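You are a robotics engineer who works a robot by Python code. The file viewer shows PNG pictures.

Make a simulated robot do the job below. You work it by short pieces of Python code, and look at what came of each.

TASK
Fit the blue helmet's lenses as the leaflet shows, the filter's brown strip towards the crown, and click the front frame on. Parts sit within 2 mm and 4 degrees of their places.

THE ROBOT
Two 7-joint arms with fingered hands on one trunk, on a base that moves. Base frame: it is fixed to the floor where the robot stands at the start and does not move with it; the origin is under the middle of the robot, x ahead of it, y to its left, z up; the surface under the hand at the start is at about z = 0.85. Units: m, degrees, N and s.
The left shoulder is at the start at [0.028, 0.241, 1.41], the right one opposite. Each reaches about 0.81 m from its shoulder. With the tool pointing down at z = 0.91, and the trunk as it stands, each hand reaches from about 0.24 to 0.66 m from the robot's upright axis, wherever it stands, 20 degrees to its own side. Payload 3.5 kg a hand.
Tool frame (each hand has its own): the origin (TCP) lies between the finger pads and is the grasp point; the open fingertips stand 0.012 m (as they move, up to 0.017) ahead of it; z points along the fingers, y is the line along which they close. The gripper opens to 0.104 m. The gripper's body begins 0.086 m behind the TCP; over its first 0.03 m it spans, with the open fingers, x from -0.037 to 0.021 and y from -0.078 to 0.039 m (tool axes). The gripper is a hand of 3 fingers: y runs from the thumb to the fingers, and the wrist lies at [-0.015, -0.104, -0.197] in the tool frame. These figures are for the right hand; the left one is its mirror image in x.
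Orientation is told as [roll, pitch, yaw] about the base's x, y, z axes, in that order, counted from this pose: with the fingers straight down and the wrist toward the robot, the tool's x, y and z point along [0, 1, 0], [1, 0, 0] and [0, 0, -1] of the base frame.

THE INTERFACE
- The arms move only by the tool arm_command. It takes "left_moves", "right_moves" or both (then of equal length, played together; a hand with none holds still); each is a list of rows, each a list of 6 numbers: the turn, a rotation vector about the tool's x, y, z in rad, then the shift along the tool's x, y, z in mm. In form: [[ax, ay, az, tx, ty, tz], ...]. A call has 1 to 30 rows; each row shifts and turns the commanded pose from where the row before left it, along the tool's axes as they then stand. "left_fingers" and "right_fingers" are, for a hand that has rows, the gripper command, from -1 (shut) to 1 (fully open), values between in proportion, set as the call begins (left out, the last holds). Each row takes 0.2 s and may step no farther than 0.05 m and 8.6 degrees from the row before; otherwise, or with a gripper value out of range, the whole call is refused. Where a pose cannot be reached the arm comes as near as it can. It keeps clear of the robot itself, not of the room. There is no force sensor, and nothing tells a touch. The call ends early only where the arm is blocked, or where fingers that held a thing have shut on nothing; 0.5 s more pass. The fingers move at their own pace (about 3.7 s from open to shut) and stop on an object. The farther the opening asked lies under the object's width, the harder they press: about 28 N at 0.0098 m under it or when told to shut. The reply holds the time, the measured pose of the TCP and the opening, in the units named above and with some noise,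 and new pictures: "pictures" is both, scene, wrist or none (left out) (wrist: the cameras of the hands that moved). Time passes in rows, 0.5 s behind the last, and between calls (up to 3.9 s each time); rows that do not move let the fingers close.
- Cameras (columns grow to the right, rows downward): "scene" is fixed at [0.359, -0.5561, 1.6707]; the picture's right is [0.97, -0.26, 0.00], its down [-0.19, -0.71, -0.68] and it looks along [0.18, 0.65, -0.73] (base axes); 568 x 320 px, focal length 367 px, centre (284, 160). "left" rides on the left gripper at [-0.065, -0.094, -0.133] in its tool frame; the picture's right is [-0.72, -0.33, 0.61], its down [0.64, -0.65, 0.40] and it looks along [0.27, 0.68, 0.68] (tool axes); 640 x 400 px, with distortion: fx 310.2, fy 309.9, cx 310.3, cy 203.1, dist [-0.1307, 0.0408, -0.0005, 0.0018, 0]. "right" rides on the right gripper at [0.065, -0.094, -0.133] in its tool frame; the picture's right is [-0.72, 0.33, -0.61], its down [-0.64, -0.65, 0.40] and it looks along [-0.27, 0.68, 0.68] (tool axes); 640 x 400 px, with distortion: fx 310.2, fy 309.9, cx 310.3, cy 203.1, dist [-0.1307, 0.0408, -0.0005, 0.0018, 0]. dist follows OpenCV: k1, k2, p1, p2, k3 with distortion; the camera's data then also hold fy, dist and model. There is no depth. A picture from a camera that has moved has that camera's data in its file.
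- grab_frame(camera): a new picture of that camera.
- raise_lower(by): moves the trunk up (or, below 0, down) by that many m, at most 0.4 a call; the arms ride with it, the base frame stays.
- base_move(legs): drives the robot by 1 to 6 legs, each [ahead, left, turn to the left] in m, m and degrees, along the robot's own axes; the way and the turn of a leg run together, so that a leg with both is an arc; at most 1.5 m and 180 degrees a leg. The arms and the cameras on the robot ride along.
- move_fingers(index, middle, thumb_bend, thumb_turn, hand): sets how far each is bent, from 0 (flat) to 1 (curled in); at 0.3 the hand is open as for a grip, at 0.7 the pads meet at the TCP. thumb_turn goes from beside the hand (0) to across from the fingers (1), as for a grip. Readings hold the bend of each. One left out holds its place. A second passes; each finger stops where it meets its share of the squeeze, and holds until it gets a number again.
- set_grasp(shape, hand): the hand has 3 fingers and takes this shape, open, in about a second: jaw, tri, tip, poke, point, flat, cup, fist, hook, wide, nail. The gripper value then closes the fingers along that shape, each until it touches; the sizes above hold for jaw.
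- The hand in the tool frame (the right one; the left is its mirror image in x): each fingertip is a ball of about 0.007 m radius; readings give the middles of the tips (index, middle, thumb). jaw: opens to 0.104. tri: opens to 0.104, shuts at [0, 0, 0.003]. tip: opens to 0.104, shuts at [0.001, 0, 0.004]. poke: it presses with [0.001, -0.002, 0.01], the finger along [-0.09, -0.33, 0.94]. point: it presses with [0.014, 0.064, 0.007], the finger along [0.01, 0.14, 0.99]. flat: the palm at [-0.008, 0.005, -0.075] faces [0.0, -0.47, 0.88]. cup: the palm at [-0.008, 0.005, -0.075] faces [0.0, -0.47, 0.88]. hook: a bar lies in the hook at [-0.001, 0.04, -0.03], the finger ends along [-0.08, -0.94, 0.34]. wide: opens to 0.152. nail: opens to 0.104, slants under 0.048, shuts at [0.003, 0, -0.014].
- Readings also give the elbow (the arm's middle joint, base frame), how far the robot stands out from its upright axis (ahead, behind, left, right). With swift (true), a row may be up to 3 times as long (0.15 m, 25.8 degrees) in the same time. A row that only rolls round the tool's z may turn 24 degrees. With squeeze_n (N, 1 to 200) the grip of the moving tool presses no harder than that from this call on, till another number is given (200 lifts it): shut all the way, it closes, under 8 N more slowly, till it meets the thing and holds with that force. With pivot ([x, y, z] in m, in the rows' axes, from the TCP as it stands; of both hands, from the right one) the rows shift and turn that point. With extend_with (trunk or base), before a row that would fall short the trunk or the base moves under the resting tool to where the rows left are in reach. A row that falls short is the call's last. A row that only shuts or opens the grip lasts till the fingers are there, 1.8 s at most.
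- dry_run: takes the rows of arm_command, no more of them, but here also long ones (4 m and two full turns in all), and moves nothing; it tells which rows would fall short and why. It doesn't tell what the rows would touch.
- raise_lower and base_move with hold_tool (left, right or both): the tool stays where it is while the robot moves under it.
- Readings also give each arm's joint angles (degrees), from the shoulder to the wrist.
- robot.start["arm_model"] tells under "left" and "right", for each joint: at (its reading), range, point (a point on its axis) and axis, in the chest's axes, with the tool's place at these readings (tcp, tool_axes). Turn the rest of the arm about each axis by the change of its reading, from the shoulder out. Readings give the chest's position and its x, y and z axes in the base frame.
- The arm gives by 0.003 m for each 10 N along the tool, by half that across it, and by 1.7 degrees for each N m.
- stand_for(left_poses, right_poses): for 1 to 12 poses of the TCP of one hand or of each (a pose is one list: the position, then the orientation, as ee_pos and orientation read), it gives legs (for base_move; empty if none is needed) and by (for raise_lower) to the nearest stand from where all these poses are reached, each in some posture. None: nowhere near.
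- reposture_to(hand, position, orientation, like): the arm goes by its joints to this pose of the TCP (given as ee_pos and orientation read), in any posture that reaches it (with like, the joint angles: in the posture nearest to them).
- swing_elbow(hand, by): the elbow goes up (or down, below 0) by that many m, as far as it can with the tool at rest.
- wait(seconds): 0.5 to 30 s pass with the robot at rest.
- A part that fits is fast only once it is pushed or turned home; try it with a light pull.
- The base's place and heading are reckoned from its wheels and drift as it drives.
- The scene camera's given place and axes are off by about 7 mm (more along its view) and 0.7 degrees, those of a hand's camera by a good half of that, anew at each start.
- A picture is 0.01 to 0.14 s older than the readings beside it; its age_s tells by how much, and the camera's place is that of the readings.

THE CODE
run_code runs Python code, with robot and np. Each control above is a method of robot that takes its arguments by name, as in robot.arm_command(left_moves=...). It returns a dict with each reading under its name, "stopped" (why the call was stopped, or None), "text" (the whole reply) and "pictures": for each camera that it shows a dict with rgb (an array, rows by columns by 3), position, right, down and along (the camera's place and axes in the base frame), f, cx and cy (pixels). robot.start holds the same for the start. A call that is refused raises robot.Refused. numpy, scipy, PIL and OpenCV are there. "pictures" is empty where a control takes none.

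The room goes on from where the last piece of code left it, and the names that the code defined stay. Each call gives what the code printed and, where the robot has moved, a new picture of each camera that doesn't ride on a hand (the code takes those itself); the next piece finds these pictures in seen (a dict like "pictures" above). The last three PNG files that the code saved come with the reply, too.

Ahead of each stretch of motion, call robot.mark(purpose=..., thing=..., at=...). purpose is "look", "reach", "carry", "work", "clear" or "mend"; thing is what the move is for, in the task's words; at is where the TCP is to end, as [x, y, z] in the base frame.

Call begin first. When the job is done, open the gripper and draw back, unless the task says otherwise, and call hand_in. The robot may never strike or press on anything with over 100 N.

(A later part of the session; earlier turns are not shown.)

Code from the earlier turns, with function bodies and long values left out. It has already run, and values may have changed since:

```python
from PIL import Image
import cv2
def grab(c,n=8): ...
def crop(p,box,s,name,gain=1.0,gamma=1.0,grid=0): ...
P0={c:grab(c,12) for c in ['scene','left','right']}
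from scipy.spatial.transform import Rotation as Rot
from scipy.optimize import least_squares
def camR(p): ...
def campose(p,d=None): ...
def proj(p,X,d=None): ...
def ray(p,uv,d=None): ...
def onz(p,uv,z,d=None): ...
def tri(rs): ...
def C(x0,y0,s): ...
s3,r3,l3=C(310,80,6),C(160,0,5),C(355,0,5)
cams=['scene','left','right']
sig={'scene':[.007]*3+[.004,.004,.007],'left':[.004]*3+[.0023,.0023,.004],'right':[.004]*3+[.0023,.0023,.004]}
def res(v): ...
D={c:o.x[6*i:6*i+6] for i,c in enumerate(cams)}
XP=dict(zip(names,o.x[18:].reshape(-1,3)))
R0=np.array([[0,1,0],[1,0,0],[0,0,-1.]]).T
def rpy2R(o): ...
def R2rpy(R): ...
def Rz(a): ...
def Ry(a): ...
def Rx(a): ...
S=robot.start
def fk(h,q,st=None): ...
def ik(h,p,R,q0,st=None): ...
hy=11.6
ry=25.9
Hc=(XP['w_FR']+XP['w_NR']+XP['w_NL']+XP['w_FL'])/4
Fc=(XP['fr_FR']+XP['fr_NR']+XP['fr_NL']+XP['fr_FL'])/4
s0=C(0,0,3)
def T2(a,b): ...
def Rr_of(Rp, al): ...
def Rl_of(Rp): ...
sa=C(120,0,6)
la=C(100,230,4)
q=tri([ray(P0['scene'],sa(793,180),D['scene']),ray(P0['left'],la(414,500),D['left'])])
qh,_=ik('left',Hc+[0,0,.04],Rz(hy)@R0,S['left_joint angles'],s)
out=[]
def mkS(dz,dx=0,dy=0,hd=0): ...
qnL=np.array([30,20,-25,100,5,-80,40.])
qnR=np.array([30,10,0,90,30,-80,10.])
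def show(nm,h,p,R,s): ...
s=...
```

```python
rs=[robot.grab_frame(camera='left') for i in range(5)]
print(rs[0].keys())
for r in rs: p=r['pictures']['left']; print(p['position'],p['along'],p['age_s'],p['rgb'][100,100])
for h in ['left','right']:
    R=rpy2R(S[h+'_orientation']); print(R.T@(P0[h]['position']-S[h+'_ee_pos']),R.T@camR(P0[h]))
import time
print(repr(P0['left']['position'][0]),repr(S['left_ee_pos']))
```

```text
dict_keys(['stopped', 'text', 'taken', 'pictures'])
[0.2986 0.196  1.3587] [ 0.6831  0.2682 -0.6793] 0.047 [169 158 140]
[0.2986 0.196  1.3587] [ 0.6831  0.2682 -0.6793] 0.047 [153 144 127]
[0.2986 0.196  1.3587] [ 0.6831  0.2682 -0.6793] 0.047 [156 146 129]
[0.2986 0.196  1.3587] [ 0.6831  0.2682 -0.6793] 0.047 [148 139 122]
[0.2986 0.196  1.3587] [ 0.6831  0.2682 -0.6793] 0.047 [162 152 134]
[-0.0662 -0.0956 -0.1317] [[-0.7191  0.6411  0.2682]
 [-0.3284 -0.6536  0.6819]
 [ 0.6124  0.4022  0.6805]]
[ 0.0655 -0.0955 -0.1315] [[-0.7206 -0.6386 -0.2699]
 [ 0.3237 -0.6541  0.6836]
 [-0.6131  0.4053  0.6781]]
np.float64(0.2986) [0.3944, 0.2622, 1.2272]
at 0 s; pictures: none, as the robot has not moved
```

```python
SN=[dict(P0,st=S,tag='start')]
ST=S
def snap(tag,cams=('scene','left','right'),n=10):
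    d={c:grab(c,n) for c in cams}; d['st']=ST; d['tag']=tag; SN.append(d); return len(SN)-1
def rep(r,full=False):
    global ST
    ST=r
    if full: print(r['text']); return
    print('t',r['time'],'stopped',r['stopped'],'chest',r['chest position'])
    for h in ['left','right']:
        if h+'_ee_pos' in r: print(' ',h,r[h+'_ee_pos'],r[h+'_orientation'],'w',r[h+'_grip_width'],'q',r[h+'_joint angles'],'el',r[h+'_elbow'],'tips',r[h+'_fingertips'])
def save(i,cams=('left','right'),gamma=.8):
    for c in cams:
        p=SN[i][c]; crop(p,(0,0,p['rgb'].shape[1],p['rgb'].shape[0]),2,c+'.png',1,gamma,50)
robot.mark(purpose='reach',thing='lenses in the rack',at=[0.458,-0.214,1.03])
rep(robot.base_move(legs=[[0.07,-0.08,0]]),True)
snap('base')
if not ST['stopped']:
    rep(robot.raise_lower(by=-0.12),True)
    i=snap('low'); save(i)
```

```text
time: 1.8
left_ee_pos: [0.4628, 0.1814, 1.2263]
left_orientation: [0.0, -0.1, 0.0]
left_grip_width: 0.1037
left_shape: jaw
left_bend: [0.3, 0.3, 0.3, 0.97]
left_fingertips: [[-0.0056, 0.0576, 0.0032], [0.0111, 0.0597, 0.0043], [0.0002, -0.0582, 0.0016]]
left_joint angles: [30.9, 37.7, -10.2, 137.5, 39.2, -114.9, 37.0]
left_elbow: [0.2433, 0.3396, 1.2127]
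right_ee_pos: [0.4563, -0.2143, 1.1495]
right_orientation: [0.0, 0.0, 0.1]
right_grip_width: 0.1037
right_shape: jaw
right_bend: [0.3, 0.3, 0.3, 0.97]
right_fingertips: [[0.0063, 0.0573, 0.004], [-0.0113, 0.0586, 0.0039], [-0.0004, -0.0595, 0.002]]
right_joint angles: [16.6, 0.5, -22.1, 134.4, -8.3, -113.8, 17.5]
right_elbow: [0.2024, -0.3155, 1.1272]
trunk travel left (down, up): [-0.504, 0.25]
robot x, y, heading: [0.068, -0.0817, -0.0]
stands out: [0.469, 0.24, 0.494, 0.299]
chest position: [0.0782, -0.0814, 1.4102]
chest axes: [[0.9998, 0.0004, -0.0212], [-0.0004, 1.0, -0.0005], [0.0212, 0.0005, 0.9998]]
time: 3.8
left_ee_pos: [0.4625, 0.1808, 1.106]
left_orientation: [0.0, -0.1, 0.0]
left_grip_width: 0.1037
left_shape: jaw
left_bend: [0.3, 0.3, 0.3, 0.97]
left_fingertips: [[-0.0056, 0.0576, 0.0032], [0.0111, 0.0597, 0.0043], [0.0002, -0.0582, 0.0016]]
left_joint angles: [32.8, 42.8, -11.2, 141.3, 43.5, -113.5, 42.4]
left_elbow: [0.2456, 0.3589, 1.106]
right_ee_pos: [0.4563, -0.2155, 1.0303]
right_orientation: [0.0, -0.1, 0.1]
right_grip_width: 0.1037
right_shape: jaw
right_bend: [0.3, 0.3, 0.3, 0.97]
right_fingertips: [[0.0063, 0.0573, 0.004], [-0.0113, 0.0586, 0.0039], [-0.0004, -0.0595, 0.002]]
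right_joint angles: [15.6, -4.0, -21.0, 137.9, -13.5, -114.5, 11.9]
right_elbow: [0.202, -0.2903, 0.9987]
trunk travel left (down, up): [-0.384, 0.37]
robot x, y, heading: [0.0681, -0.082, -0.0]
stands out: [0.469, 0.24, 0.515, 0.297]
chest position: [0.0941, -0.0829, 1.29]
chest axes: [[0.9976, 0.0004, -0.0695], [-0.0004, 1.0, 0.0001], [0.0695, 0.0, 0.9976]]
at 4 s; pictures: scene, left.png, right.png
```

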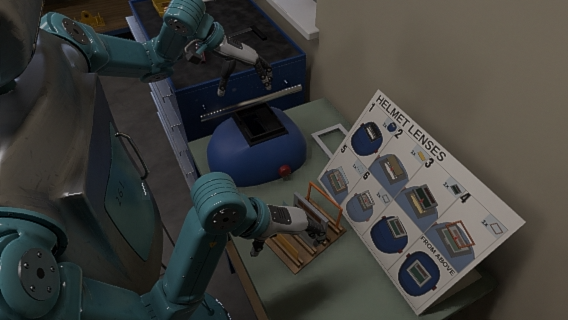

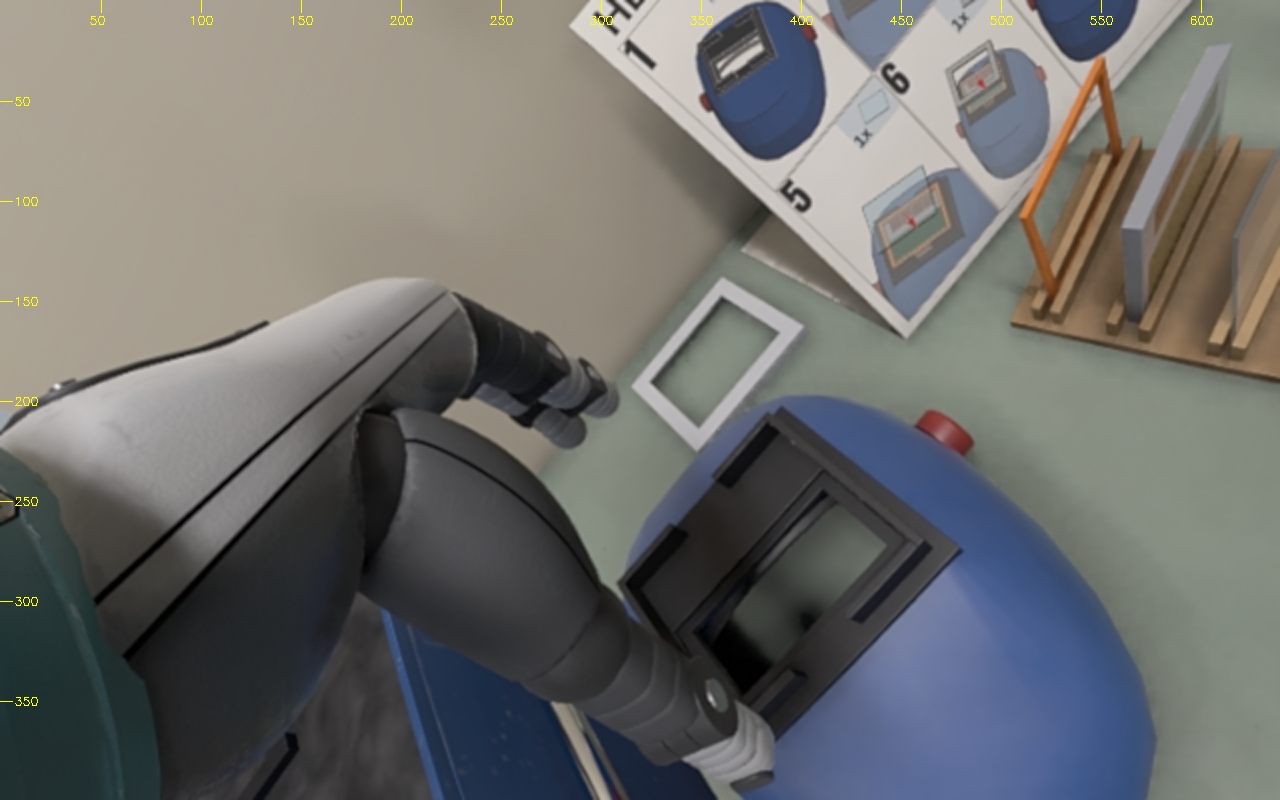

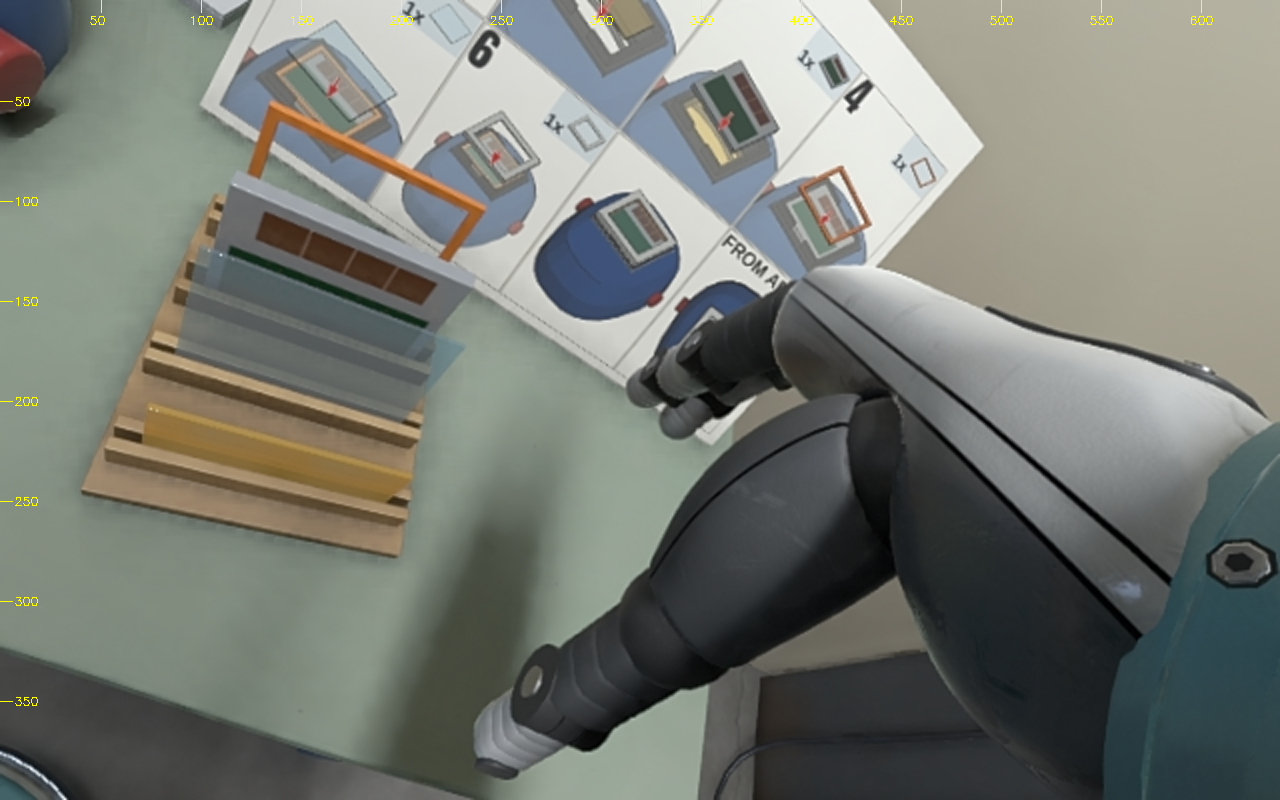

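```python
from scipy.ndimage import map_coordinates, gaussian_filter
PAR={};PRI={}
def addp(n,v,s,mean=None):
    v=np.atleast_1d(np.array(v,float)); PAR[n]=v.copy(); PRI[n]=(v.copy() if mean is None else np.array(mean,float),np.ones_like(v)*s)
def pose6(v): return Rot.from_euler('xyz',v[3:6],degrees=True).as_matrix(),np.array(v[:3])
def rect(u0,u1,v0,v1,z): 
    c=[(u0,v0,z),(u1,v0,z),(u1,v1,z),(u0,v1,z)]; return [(c[i],c[(i+1)%4]) for i in range(4)]
def boxe(u0,u1,v0,v1,z0,z1): return rect(u0,u1,v0,v1,z1)+rect(u0,u1,v0,v1,z0)+[((u,v,z0),(u,v,z1)) for u in(u0,u1) for v in (v0,v1)]
def m_holder(P):
    Hu,Hv,iu,iv,wh,nw,fu,fv,ft,su,sd,w0_,w1,wv=P['holder_d']; E=[];B=[]
    for sv in(-1,1):
        E+=[((-Hu,sv*Hv,0),(Hu,sv*Hv,0)),((-iu,sv*iv,0),(iu,sv*iv,0)),((-Hu,sv*Hv,-wh),(Hu,sv*Hv,-wh)),((su,sv*iv,-wh),(iu,sv*iv,-wh))]
        B.append((-Hu,Hu,*sorted((sv*iv,sv*Hv)),-wh,0))
        for s_ in(-1,1):
            E+=[((s_*Hu,sv*nw,0),(s_*Hu,sv*Hv,0)),((s_*iu,sv*nw,0),(s_*iu,sv*iv,0)),((s_*Hu,sv*nw,-wh),(s_*Hu,sv*Hv,-wh))]
            if s_>0: E+=[((s_*iu,sv*nw,-wh),(s_*iu,sv*iv,-wh))]
            E+=[((s_*Hu,sv*nw,0),(s_*Hu,sv*nw,-wh)),((s_*iu,sv*nw,0),(s_*iu,sv*nw,-wh)),((s_*Hu,sv*Hv,0),(s_*Hu,sv*Hv,-wh))]
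            B.append((*sorted((s_*iu,s_*Hu)),*sorted((sv*nw,sv*Hv)),-wh,0))
    E+=rect(-fu,fu,-fv,fv,-wh)+[((su,-iv,-wh),(su,iv,-wh))]+rect(w0_,w1,-wv,wv,-wh-sd)
    return E,B
def m_frame(P):
    a,b,ia,ib,h=P['frame_d']
    return rect(-a,a,-b,b,0)+rect(-ia,ia,-ib,ib,0),[]
def m_rack(P):
    a,b=P['rack_d']; return rect(-a,a,-b,b,0),[]
def m_plate(n,opaque):
    def f(P):
        a,b,t=P[n+'_d'][:3]
        if n=='filter': return boxe(-a,a,-b,b,-t,t),[(-a,a,-b,b,-t,t)]
        if n=='gasket':
            w=P['gasket_d'][3]
            return boxe(-a,a,-b,b,-t,t)[:8]+boxe(-a+w,a-w,-b+w,b-w,-t,t)[:8],[(-a,-a+w,-b,b,-t,t),(a-w,a,-b,b,-t,t),(-a,a,-b,-b+w,-t,t),(-a,a,b-w,b,-t,t)]
        return boxe(-a,a,-b,b,-t,t)[:8],[(-a,a,-b,b,-t,t)]
    return f
def m_leaf(P):
    a,b=P['leaf_d']; return rect(-a,a,-b,b,0),[(-a,a,-b,b,-.001,0)]
MOD={'holder':m_holder,'frame':m_frame,'rack':m_rack,'leaf':m_leaf,**{n:m_plate(n,0) for n in ['filter','gasket','amber','clear']}}
THIN=('gasket','amber','clear')
addp('holder',list(Hc)+[0,0,hy],[.01]*3+[.3,.3,5]); addp('holder_d',[.050,.060,.046,.056,.014,.017,.056,.066,.004,.006,.002,-.040,.001,.048],.003)
addp('frame',list(Fc)+[0,0,11.8],[.01]*3+[.1,.1,5]); addp('frame_d',[.0535,.064,.039,.049,.01],.004)
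rc=sum(XP['rk_'+k] for k in['NL','NR','FL','FR'])/4
addp('rack',list(rc)+[0,0,ry],[.01]*3+[.1,.1,5]); addp('rack_d',[.088,.07],.004)
fc=(XP['f_NL']+XP['f_NR'])/2+Rz(ry)@[.0045,0,-.045]
addp('filter',list(fc)+[0,0,ry],[.01]*3+[.1,5,5]); addp('filter_d',[.045,.055,.0045],[.0003,.003,.002])
addp('gasket',list((XP['g_L']+XP['g_R'])/2-[0,0,.045])+[0,0,ry],[.01]*3+[.1,5,5]); addp('gasket_d',[.045,.055,.0015,.005],[.0003,.003,.001,.002])
addp('clear',list((XP['c_L']+XP['c_R'])/2-[0,0,.045])+[0,0,ry],[.01]*3+[.1,5,5]); addp('clear_d',[.045,.055,.00075],[.0003,.003,.0003])
addp('amber',list((XP['a_L']+XP['a_R'])/2-[0,0,.0255])+[0,0,ry],[.01]*3+[.1,5,5]); addp('amber_d',[.0255,.054,.001],[.0003,.003,.0003])
lbr=onz(P0['scene'],s3(648,1415),0.849,D['scene']); lc=(XP['lf_BL']+XP['lf_TL']+XP['lf_TR']+lbr)/4
addp('leaf',list(lc)+[0,-60,11.8],[.02]*3+[.1,5,5]); addp('leaf_d',[.152,.212],.01)
for c in cams: addp('cam_'+c,D[c],sig[c],np.zeros(6))
addp('odo',[0,0,0],[.004,.004,.3])
def objpose(P,n,key,view=None):
    # key: parameter name that holds this pose; rack poses are upright; '@left'/'@right' ride in a hand
    R,t=pose6(P[key])
    if key in('filter','gasket','clear','amber'): R=R@Ry(-90)
    if '@' in key:
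        Rt,tt=toolpose(P,view,key.split('@')[1].rstrip('0123456789')); R,t=Rt@R,Rt@t+tt
    return R,t
def toolpose(P,i,h):
    st=SN[i]['st']; R=rpy2R(st[h+'_orientation']); t=np.array(st[h+'_ee_pos'])
    if h in SN[i] and h in MOUNT: R=camR(SN[i][h])@MOUNT[h].T
    k=f'v{i}{h}'
    if k in P: t=t+P[k][3:]; R=Rot.from_rotvec(P[k][:3]).as_matrix()@R
    return R,t
MOUNT={}
def updmount():
    for h in['left','right']:
        MOUNT[h]=Rot.from_matrix([rpy2R(s['st'][h+'_orientation']).T@camR(s[h]) for s in SN if h in s]).mean().as_matrix()
updmount()
def getcam(P,i,c):
    p=SN[i][c]; R,t=campose(p,P['cam_'+c])
    if c!='scene':
        k=f'v{i}{c}'
        if k in P:
            e=np.array(SN[i]['st'][c+'_ee_pos']); dR=Rot.from_rotvec(P[k][:3]).as_matrix(); R=dR@R; t=e+dR@(t-e)+P[k][3:]
        if i==0: o=P['odo']; R=Rz(o[2])@R; t=Rz(o[2])@t+[o[0],o[1],0]
    q={k:v for k,v in p.items()}; q.update(position=t,right=R[:,0],down=R[:,1],along=R[:,2]); return q
def hitbox(o,X,b,eps=2e-4):
    lo=np.array(b[0::2])+eps; hi=np.array(b[1::2])-eps; d=X-o; d=np.where(np.abs(d)<1e-12,1e-12,d)
    t0=(lo-o)/d; t1=(hi-o)/d; a=np.minimum(t0,t1).max(1); z=np.maximum(t0,t1).min(1)
    return a,z
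def handballs(i):
    st=SN[i]['st']; out=[]
    for h,sx in(('right',1),('left',-1)):
        R=rpy2R(st[h+'_orientation']); t=np.array(st[h+'_ee_pos']); T=np.array(st[h+'_fingertips'])
        ch=[[(T[0],.009),((sx*.011,.025+.7*T[0][1],-.04),.015),((sx*.012,.032,-.085),.02)],[(T[1],.009),((-sx*.016,.025+.7*T[1][1],-.04),.015),((-sx*.016,.032,-.085),.02)],
            [(T[2],.0095),((0,-.017+.7*T[2][1],-.03),.015),((0,-.03+.3*T[2][1],-.07),.02),((0,-.035,-.11),.024)],[((0,.02,-.09),.028),((-sx*.012,-.06,-.15),.036),((-sx*.015,-.104,-.197),.045),(R.T@(st[h+'_elbow']-t),.05)]]
        for c in ch:
            for (a,ra),(b,rb) in zip(c[:-1],c[1:]):
                for s in np.linspace(0,1,8): out.append((R@(np.array(a)*(1-s)+np.array(b)*s)+t,ra*(1-s)+rb*s))
    return out
def helmet_hit(o,X):
    R,t=pose6(PAR['holder']); ax=np.array([.165,.125,.125]); c=np.array([-.025,0,-.125])
    oo=((o-t)@R-c)/ax; XX=((X-t)@R-c)/ax
    s=np.linspace(0,1,60)[:,None,None]; Q=oo+(XX-oo)*s
    return ((np.abs(Q)**2.6).sum(2)<1).any(0)
def samples(i,c,use,step=2.5):
    cam=getcam(PAR,i,c); o=cam['position']; objs=SN[i]['objs']; H,W=cam['rgb'].shape[:2]; out=[]
    poses={n:objpose(PAR,n,k,i) for n,k in objs.items()}; mods={n:MOD[n](PAR) for n in objs}; balls=handballs(i)
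    BC=np.array([b[0] for b in balls]);BR=np.array([b[1] for b in balls])
    for n in use:
        if n not in objs: continue
        R,t=poses[n]
        for e,(a,b) in enumerate(mods[n][0]):
            A=R@np.array(a)+t;B=R@np.array(b)+t
            if min((A-o)@cam['along'],(B-o)@cam['along'])<.03: continue
            L=min(np.linalg.norm(np.diff(proj(cam,[A,B]),axis=0)),400); k=int(L/(step*(3 if n=='leaf' else 1)))
            if k<2: continue
            s=np.linspace(2/L,1-2/L,k); X=A+(B-A)*s[:,None]; uv=proj(cam,X)
            ok=(uv[:,0]>5)&(uv[:,0]<W-6)&(uv[:,1]>5)&(uv[:,1]<H-6)
            for m in objs:
                Rm,tm=poses[m]
                for bx in mods[m][1]:
                    a_,z_=hitbox((o-tm)@Rm,(X-tm)@Rm,bx,1e-4)
                    if m==n and n in THIN: ok&=~(a_<z_)
                    elif m not in('clear','amber'): ok&=~((a_<z_)&(a_<1)&(z_>0))
            d=X-o; Ld=np.linalg.norm(d,axis=1); d/=Ld[:,None]; tt=np.clip((BC-o)@d.T,0,Ld[None]); dist=np.linalg.norm(BC[:,None]-o-tt[...,None]*d[None],axis=2)
            ok&=~(dist<BR[:,None]).any(0)
            if objs[n] in('frame','leaf','rack'): ok&=~helmet_hit(o,X)
            tg=proj(cam,X+(B-A)*1e-3)-uv; tg/=np.linalg.norm(tg,axis=1)[:,None]
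            for j in np.where(ok)[0]: out.append((n,e,s[j],uv[j],np.array([-tg[j,1],tg[j,0]])))
    return out
def detect(i,c,use,rng=1.5,thr=2.5):
    sm=samples(i,c,use); im=SN[i][c]['rgb']; res={}
    if not sm: return res
    uv=np.array([s[3] for s in sm]); nn=np.array([s[4] for s in sm]); tg=np.c_[nn[:,1],-nn[:,0]]
    ds=np.arange(-rng-1,rng+1.01,.125)
    pts=uv[:,None,None]+nn[:,None,None]*ds[None,:,None,None]+tg[:,None,None]*np.array([-1.5,-.75,0,.75,1.5])[None,None,:,None]
    pr=np.stack([map_coordinates(im[...,k],[pts[...,1],pts[...,0]],order=3,mode='nearest').mean(2) for k in range(3)],-1)
    g=np.linalg.norm(pr[:,8:]-pr[:,:-8],axis=2)/np.sqrt(3); dd=ds[4:-4]
    for j,s in enumerate(sm):
        k=np.where((g[j,1:-1]>g[j,:-2])&(g[j,1:-1]>=g[j,2:])&(g[j,1:-1]>thr)&(np.abs(dd[1:-1])<=rng))[0]+1
        if len(k)==0: continue
        k=k[np.argmax(g[j,k]*np.exp(-.5*(dd[k]/(rng*.6))**2))]
        res.setdefault(s[0],[]).append((s[1],s[2],*(s[3]+s[4]*dd[k]),*s[4],g[j,k]))
    return {n:np.array(v) for n,v in res.items()}
DET={}
def vres(P,i,c,mods):
    cam=getcam(P,i,c); r=[]
    for n,a in DET[i,c].items():
        R,t=objpose(P,n,SN[i]['objs'][n],i); E=mods[n][a[:,0].astype(int)]
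        X=(E[:,0]+(E[:,1]-E[:,0])*a[:,1:2])@R.T+t
        r.append(((proj(cam,X)-a[:,2:4])*a[:,4:6]).sum(1))
    return np.concatenate(r) if r else np.zeros(0)
EXTRA=[]
def solve(views,free,sg=.6):
    sz=np.cumsum([0]+[len(PAR[k]) for k in free])
    def un(x): 
        P=dict(PAR); P.update({k:x[sz[j]:sz[j+1]] for j,k in enumerate(free)}); return P
    need={n for v in views for n in DET[v]}
    def f(x):
        P=un(x); mods={n:np.array(MOD[n](P)[0],float) for n in need}
        r=np.concatenate([vres(P,i,c,mods) for i,c in views]); c_=.35
        r=np.sign(r)*c_*np.sqrt(np.log1p((r/c_)**2))/sg
        return np.concatenate([r]+[(P[k]-PRI[k][0])/PRI[k][1] for k in free]+[e(P) for e in EXTRA])
    sc=np.concatenate([PRI[k][1] for k in free]); x0=np.concatenate([PAR[k] for k in free])
    o=least_squares(lambda y:f(x0+y*sc),np.zeros(len(x0)),max_nfev=15,x_scale='jac',diff_step=None)
    PAR.update(un(x0+o.x*sc)); cov=np.sqrt(np.diag(np.linalg.inv(o.jac.T@o.jac)))*sc
    global SD; SD={k:cov[sz[j]:sz[j+1]] for j,k in enumerate(free)}
    mods={n:np.array(MOD[n](PAR)[0],float) for n in need}
    return {v:(len(r:=vres(PAR,*v,mods)),round(float(np.median(np.abs(r))),2) if len(r) else 0) for v in views}
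def addview(i,objs):
    SN[i]['objs']=dict(objs)
    for h in['left','right']: addp(f'v{i}{h}',np.zeros(6),[.0008]*3+[.0003]*3)
def overlay(i,c,box,s,name,use=None,gamma=.6):
    a=crop(SN[i][c],box,s,name,1,gamma,20)
    for n,e,_,uv,_ in samples(i,c,use or list(SN[i]['objs']),1.5):
        cv2.circle(a,(int((uv[0]-box[0]+.5)*s),int((uv[1]-box[1]+.5)*s)),1,(0,255,0) if n in('holder','rack','leaf') else (255,0,0),-1)
    Image.fromarray(a).save(name)
OBJ={n:n for n in MOD}
for i in range(3): addview(i,OBJ)
VIEWS=[(0,'scene'),(2,'scene')]+[(i,c) for i in range(3) for c in['left','right']]
t0=time.time()
for rng in[3,2]:
    for v in VIEWS: DET[v]=detect(*v,list(MOD),rng)
    print(solve(VIEWS,[k for k in PAR if not k.endswith('_d') and k[0]!='v']),time.time()-t0)
for k in PAR: 
    if k in SD: print(k,PAR[k],SD[k])
overlay(2,'left',(300,130,490,375),6,'a.png'); overlay(2,'right',(30,40,260,290),5,'b.png')
```

```text
{(0, 'scene'): (586, 0.23), (2, 'scene'): (509, 0.24), (0, 'left'): (1102, 0.32), (0, 'right'): (1028, 0.4), (1, 'left'): (1206, 0.51), (1, 'right'): (847, 0.35), (2, 'left'): (1276, 0.61), (2, 'right'): (789, 0.19)} 6.13148832321167
{(0, 'scene'): (586, 0.19), (2, 'scene'): (506, 0.22), (0, 'left'): (1101, 0.34), (0, 'right'): (1030, 0.42), (1, 'left'): (1207, 0.42), (1, 'right'): (851, 0.33), (2, 'left'): (1308, 0.35), (2, 'right'): (784, 0.17)} 12.62403917312622
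holder [ 0.493   0.195   0.9905  0.0797  0.1806 11.5558] [0.0018 0.0015 0.0017 0.108  0.092  0.1492]
frame [ 0.727   0.1758  0.8626  0.0384 -0.3601 11.8451] [0.0019 0.0017 0.0018 0.0939 0.082  0.2066]
rack [ 0.5336 -0.097   0.8547  0.0853 -0.0939 25.8499] [0.0017 0.0015 0.0017 0.0748 0.0772 0.1475]
filter [ 0.5534 -0.0876  0.9012  0.1102 -0.6739 26.0299] [0.0017 0.0015 0.0017 0.077  0.0903 0.1548]
gasket [ 0.5966 -0.0669  0.9028  0.0011  0.9152 25.9158] [0.0017 0.0015 0.0017 0.0852 0.097  0.1633]
clear [ 0.5165 -0.1051  0.9047  0.0221 -0.4993 25.8386] [0.0017 0.0015 0.0017 0.0889 0.0775 0.1693]
amber [ 0.4726 -0.1265  0.8829  0.0122  1.2474 25.7111] [0.0017 0.0015 0.0019 0.099  0.1248 0.1724]
leaf [  0.742   -0.1361   0.9838   0.2074 -60.4122  11.6702] [0.0017 0.0017 0.0017 0.0766 0.1144 0.1561]
cam_scene [-0.0084  0.0026  0.0003  0.001   0.0058  0.0082] [0.0011 0.002  0.002  0.0022 0.0018 0.0018]
cam_left [-0.0012 -0.0107  0.0097  0.0003 -0.004  -0.0054] [0.0015 0.0011 0.0017 0.0015 0.0015 0.002 ]
cam_right [ 0.0017  0.0012 -0.0014 -0.0026 -0.     -0.0032] [0.0016 0.0011 0.0017 0.0015 0.0014 0.0019]
odo [ 0.0013  0.0001 -0.0386] [0.0002 0.0003 0.0187]
at 4 s; pictures: a.png, b.png
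```

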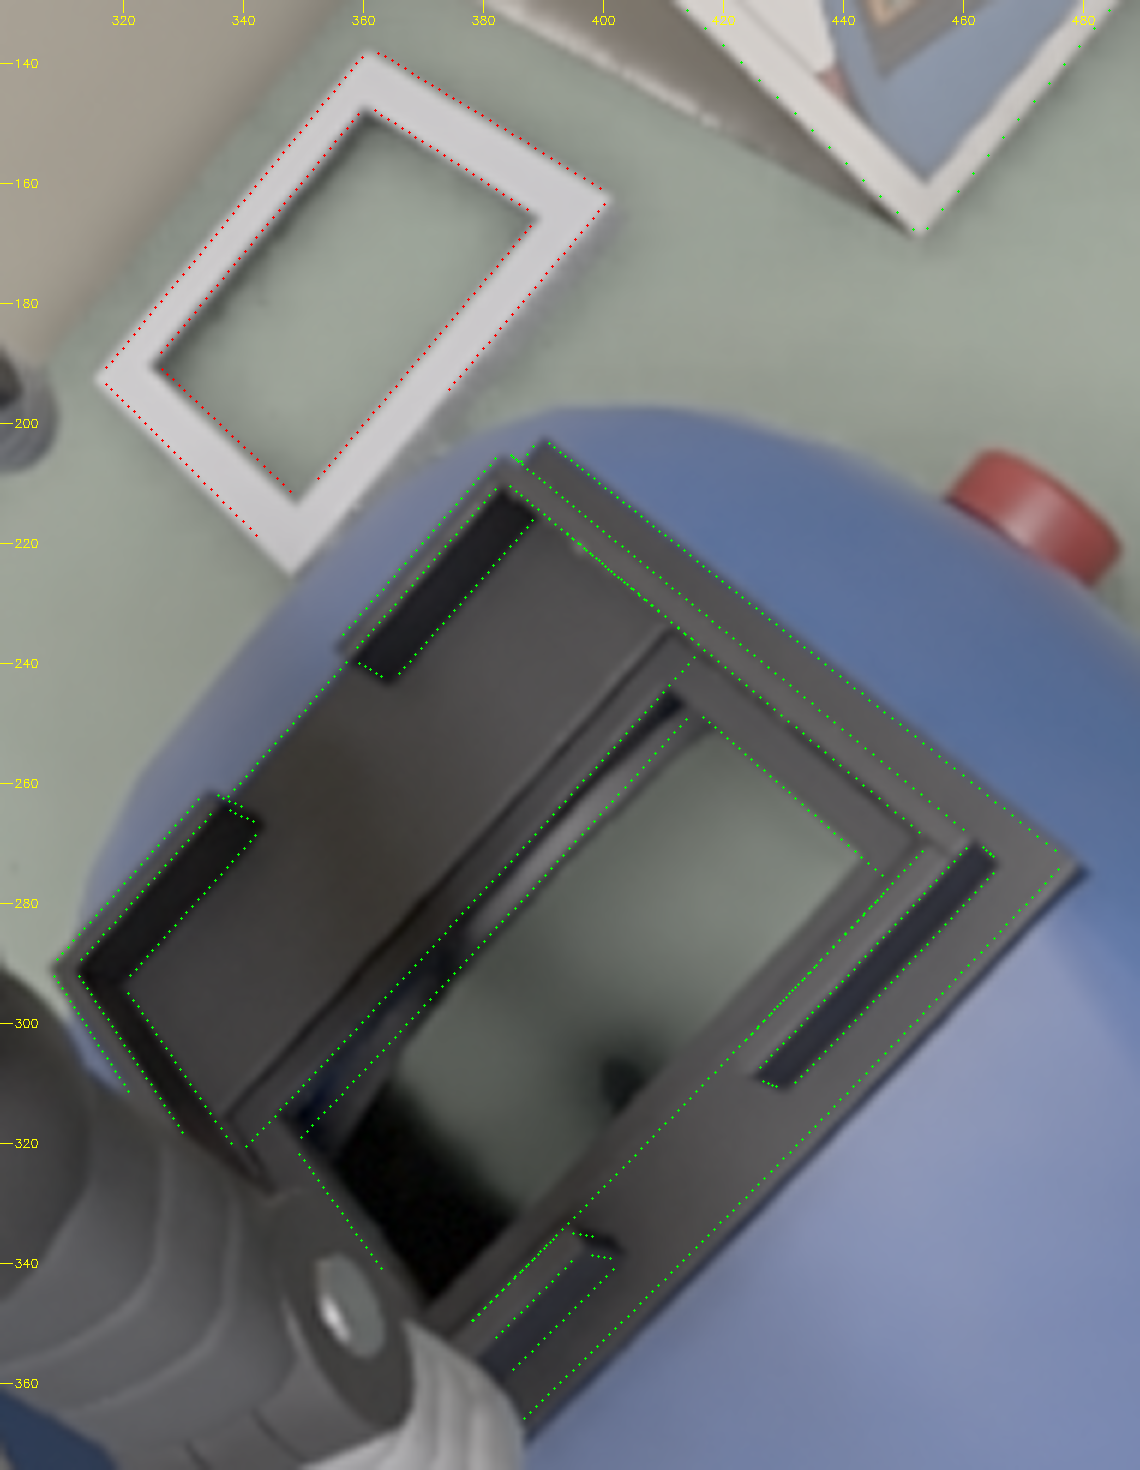

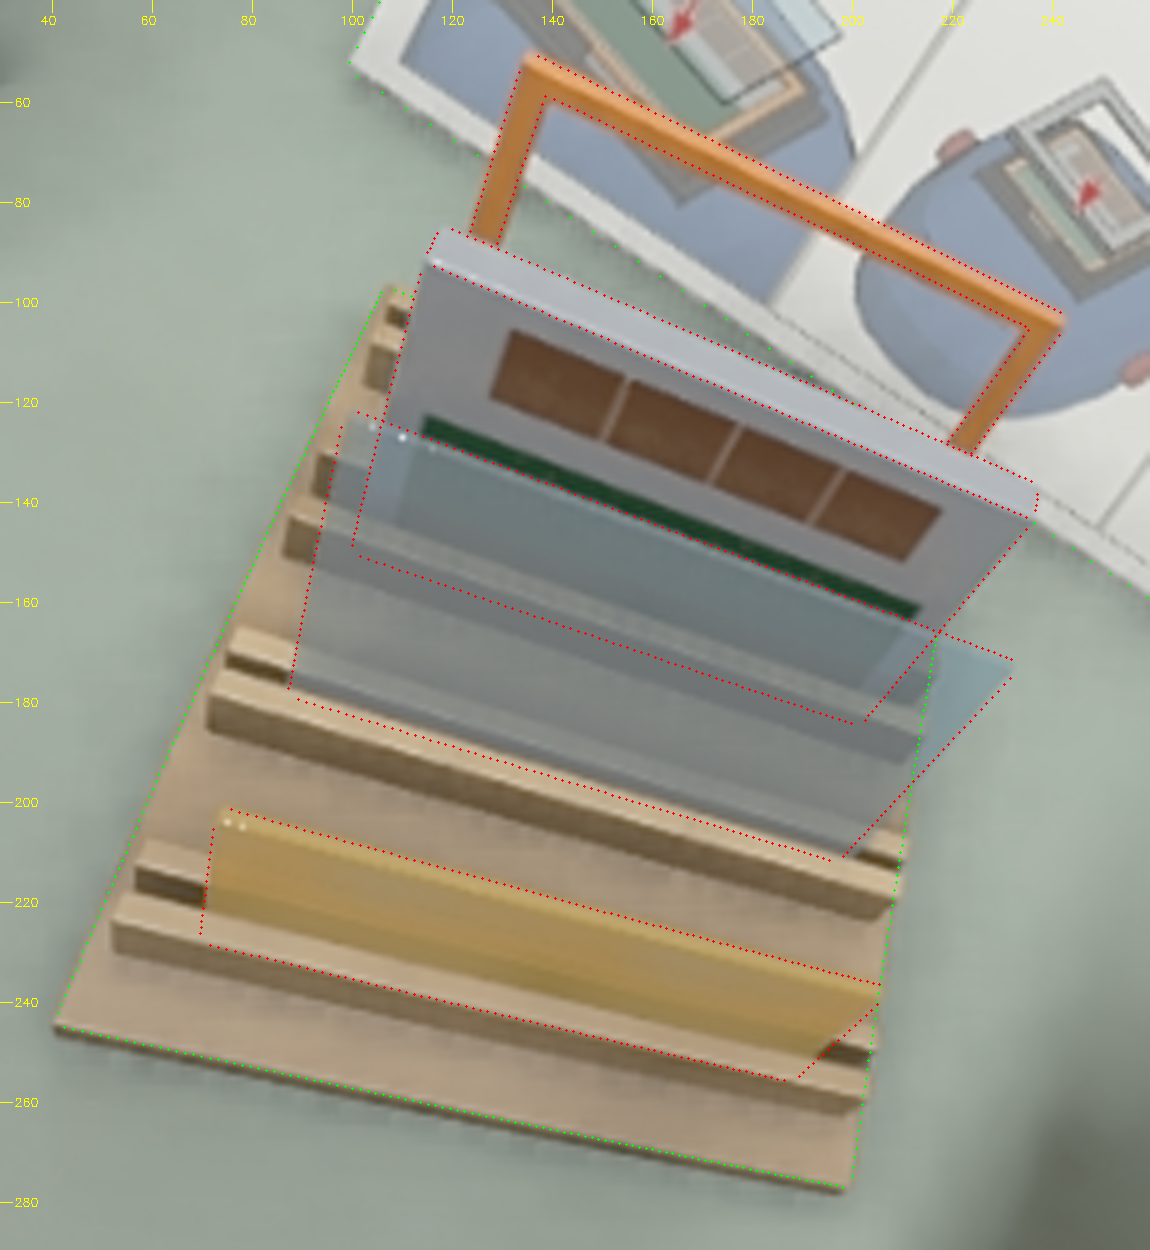

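```python
_samples=samples
def samples(i,c,use,step=2.5):
    out=_samples(i,c,use,step); objs=SN[i]['objs']; keep=[]
    E={n:np.array(MOD[n](PAR)[0],float) for n in objs}
    for s in out:
        n=s[0]
        if objs[n] in('filter','gasket','clear','amber'):
            e=E[n][s[1]]; u=(e[0]+(e[1]-e[0])*s[2])[0]
            if u<-PAR[n+'_d'][0]+.016: continue
        keep.append(s)
    return keep
d=PAR['holder_d'].copy(); d[9]=.011; d[11]=-.036; d[12]=.005; d[6]=.057; addp('holder_d',d,.003)
def showp(keys=None):
    for k in keys or SD: print(k,PAR[k],'+-',SD.get(k))
for rng in[2.5,1.5,1.2]:
    for v in VIEWS: DET[v]=detect(*v,list(MOD),rng)
    print(solve(VIEWS,list(PAR)))
showp()
overlay(2,'left',(300,190,490,375),7,'a.png'); overlay(0,'right',(0,0,200,130),7,'b.png'); overlay(1,'left',(330,180,500,390),6,'c.png')
```

```text
{(0, 'scene'): (519, 0.15), (2, 'scene'): (480, 0.14), (0, 'left'): (1032, 0.16), (0, 'right'): (929, 0.14), (1, 'left'): (1125, 0.15), (1, 'right'): (736, 0.14), (2, 'left'): (1218, 0.12), (2, 'right'): (680, 0.1)}
{(0, 'scene'): (523, 0.13), (2, 'scene'): (472, 0.12), (0, 'left'): (1023, 0.13), (0, 'right'): (964, 0.13), (1, 'left'): (1144, 0.14), (1, 'right'): (732, 0.13), (2, 'left'): (1220, 0.12), (2, 'right'): (676, 0.11)}
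{(0, 'scene'): (516, 0.12), (2, 'scene'): (468, 0.1), (0, 'left'): (1014, 0.13), (0, 'right'): (938, 0.17), (1, 'left'): (1121, 0.14), (1, 'right'): (731, 0.11), (2, 'left'): (1213, 0.09), (2, 'right'): (671, 0.08)}
holder [ 0.4946  0.1946  0.9862 -0.0275 -0.2459 11.6866] +- [0.0019 0.0016 0.0019 0.1055 0.1486 0.1479]
holder_d [ 0.0498  0.0596  0.0459  0.0561  0.0151  0.0163  0.0573  0.0671  0.004   0.012   0.0031 -0.0334  0.006   0.0479] +- [0.0001 0.0002 0.0001 0.0001 0.0001 0.0002 0.0002 0.0002 0.003  0.0001 0.0004 0.0002 0.0002 0.0002]
frame [ 0.729   0.1745  0.8589 -0.0119  0.0009 12.0836] +- [0.0021 0.0018 0.002  0.0857 0.0965 0.1784]
frame_d [0.0546 0.0644 0.0397 0.05   0.01  ] +- [0.0002 0.0002 0.0002 0.0002 0.004 ]
rack [ 0.5347 -0.0989  0.8541 -0.0653 -0.0302 25.9587] +- [0.0018 0.0015 0.0019 0.0787 0.0876 0.1472]
rack_d [0.0883 0.07  ] +- [0.0002 0.0002]
filter [ 0.5546 -0.0892  0.8994  0.0306 -0.3918 26.0657] +- [0.0018 0.0015 0.0019 0.0791 0.1579 0.1534]
filter_d [0.045  0.055  0.0045] +- [0.0003 0.0002 0.    ]
gasket [ 0.5967 -0.0689  0.9002  0.0042  3.7917 25.9926] +- [0.0018 0.0016 0.0019 0.0811 0.1946 0.1588]
gasket_d [0.045  0.0552 0.0017 0.0059] +- [0.0003 0.0002 0.0001 0.0001]
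clear [ 0.5171 -0.1073  0.9033  0.006   0.781  26.0613] +- [0.0018 0.0015 0.0019 0.0915 0.3516 0.1912]
clear_d [0.045  0.055  0.0006] +- [0.0003 0.0003 0.0003]
amber [ 0.4746 -0.1281  0.8812  0.0052 -0.1254 25.909 ] +- [0.0019 0.0015 0.0021 0.0992 1.3322 0.1816]
amber_d [0.0255 0.0539 0.001 ] +- [0.0003 0.0003 0.0003]
leaf [  0.7427  -0.1367   0.9825   0.0538 -60.1762  11.9068] +- [0.0019 0.0017 0.0019 0.0832 0.1342 0.1603]
leaf_d [0.1512 0.2114] +- [0.0004 0.0005]
cam_scene [-0.011   0.0049 -0.0019  0.0001  0.0061  0.0115] +- [0.0013 0.0021 0.0021 0.0022 0.0018 0.0024]
cam_left [ 0.0041 -0.0034  0.0033 -0.0008 -0.0012 -0.0018] +- [0.0018 0.0017 0.0018 0.0015 0.0015 0.002 ]
cam_right [ 0.     -0.0004 -0.0065 -0.0009 -0.0003 -0.0011] +- [0.002  0.0014 0.0019 0.0015 0.0015 0.0019]
odo [ 0.001  -0.0006  0.0793] +- [0.0004 0.0005 0.0404]
v0left [ 0.0001 -0.0002  0.0004  0.0003  0.0004  0.0002] +- [0.0006 0.0006 0.0007 0.0003 0.0003 0.0002]
v0right [-0.0005  0.      0.0005 -0.0003 -0.0004  0.0002] +- [0.0006 0.0006 0.0007 0.0003 0.0003 0.0002]
v1left [ 0.0006  0.0006  0.0006 -0.0002  0.0004 -0.0003] +- [0.0006 0.0006 0.0005 0.0002 0.0002 0.0002]
v1right [ 0.0006 -0.0009 -0.0005  0.0003  0.0003  0.0001] +- [0.0006 0.0006 0.0006 0.0002 0.0002 0.0002]
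v2left [-0.0006 -0.0006 -0.0012 -0.0001 -0.0009  0.0001] +- [0.0006 0.0006 0.0005 0.0002 0.0002 0.0003]
v2right [-0.0003  0.0009  0.0002  0.      0.0002 -0.0003] +- [0.0006 0.0006 0.0006 0.0002 0.0002 0.0003]
at 4 s; pictures: a.png, b.png, c.png
```

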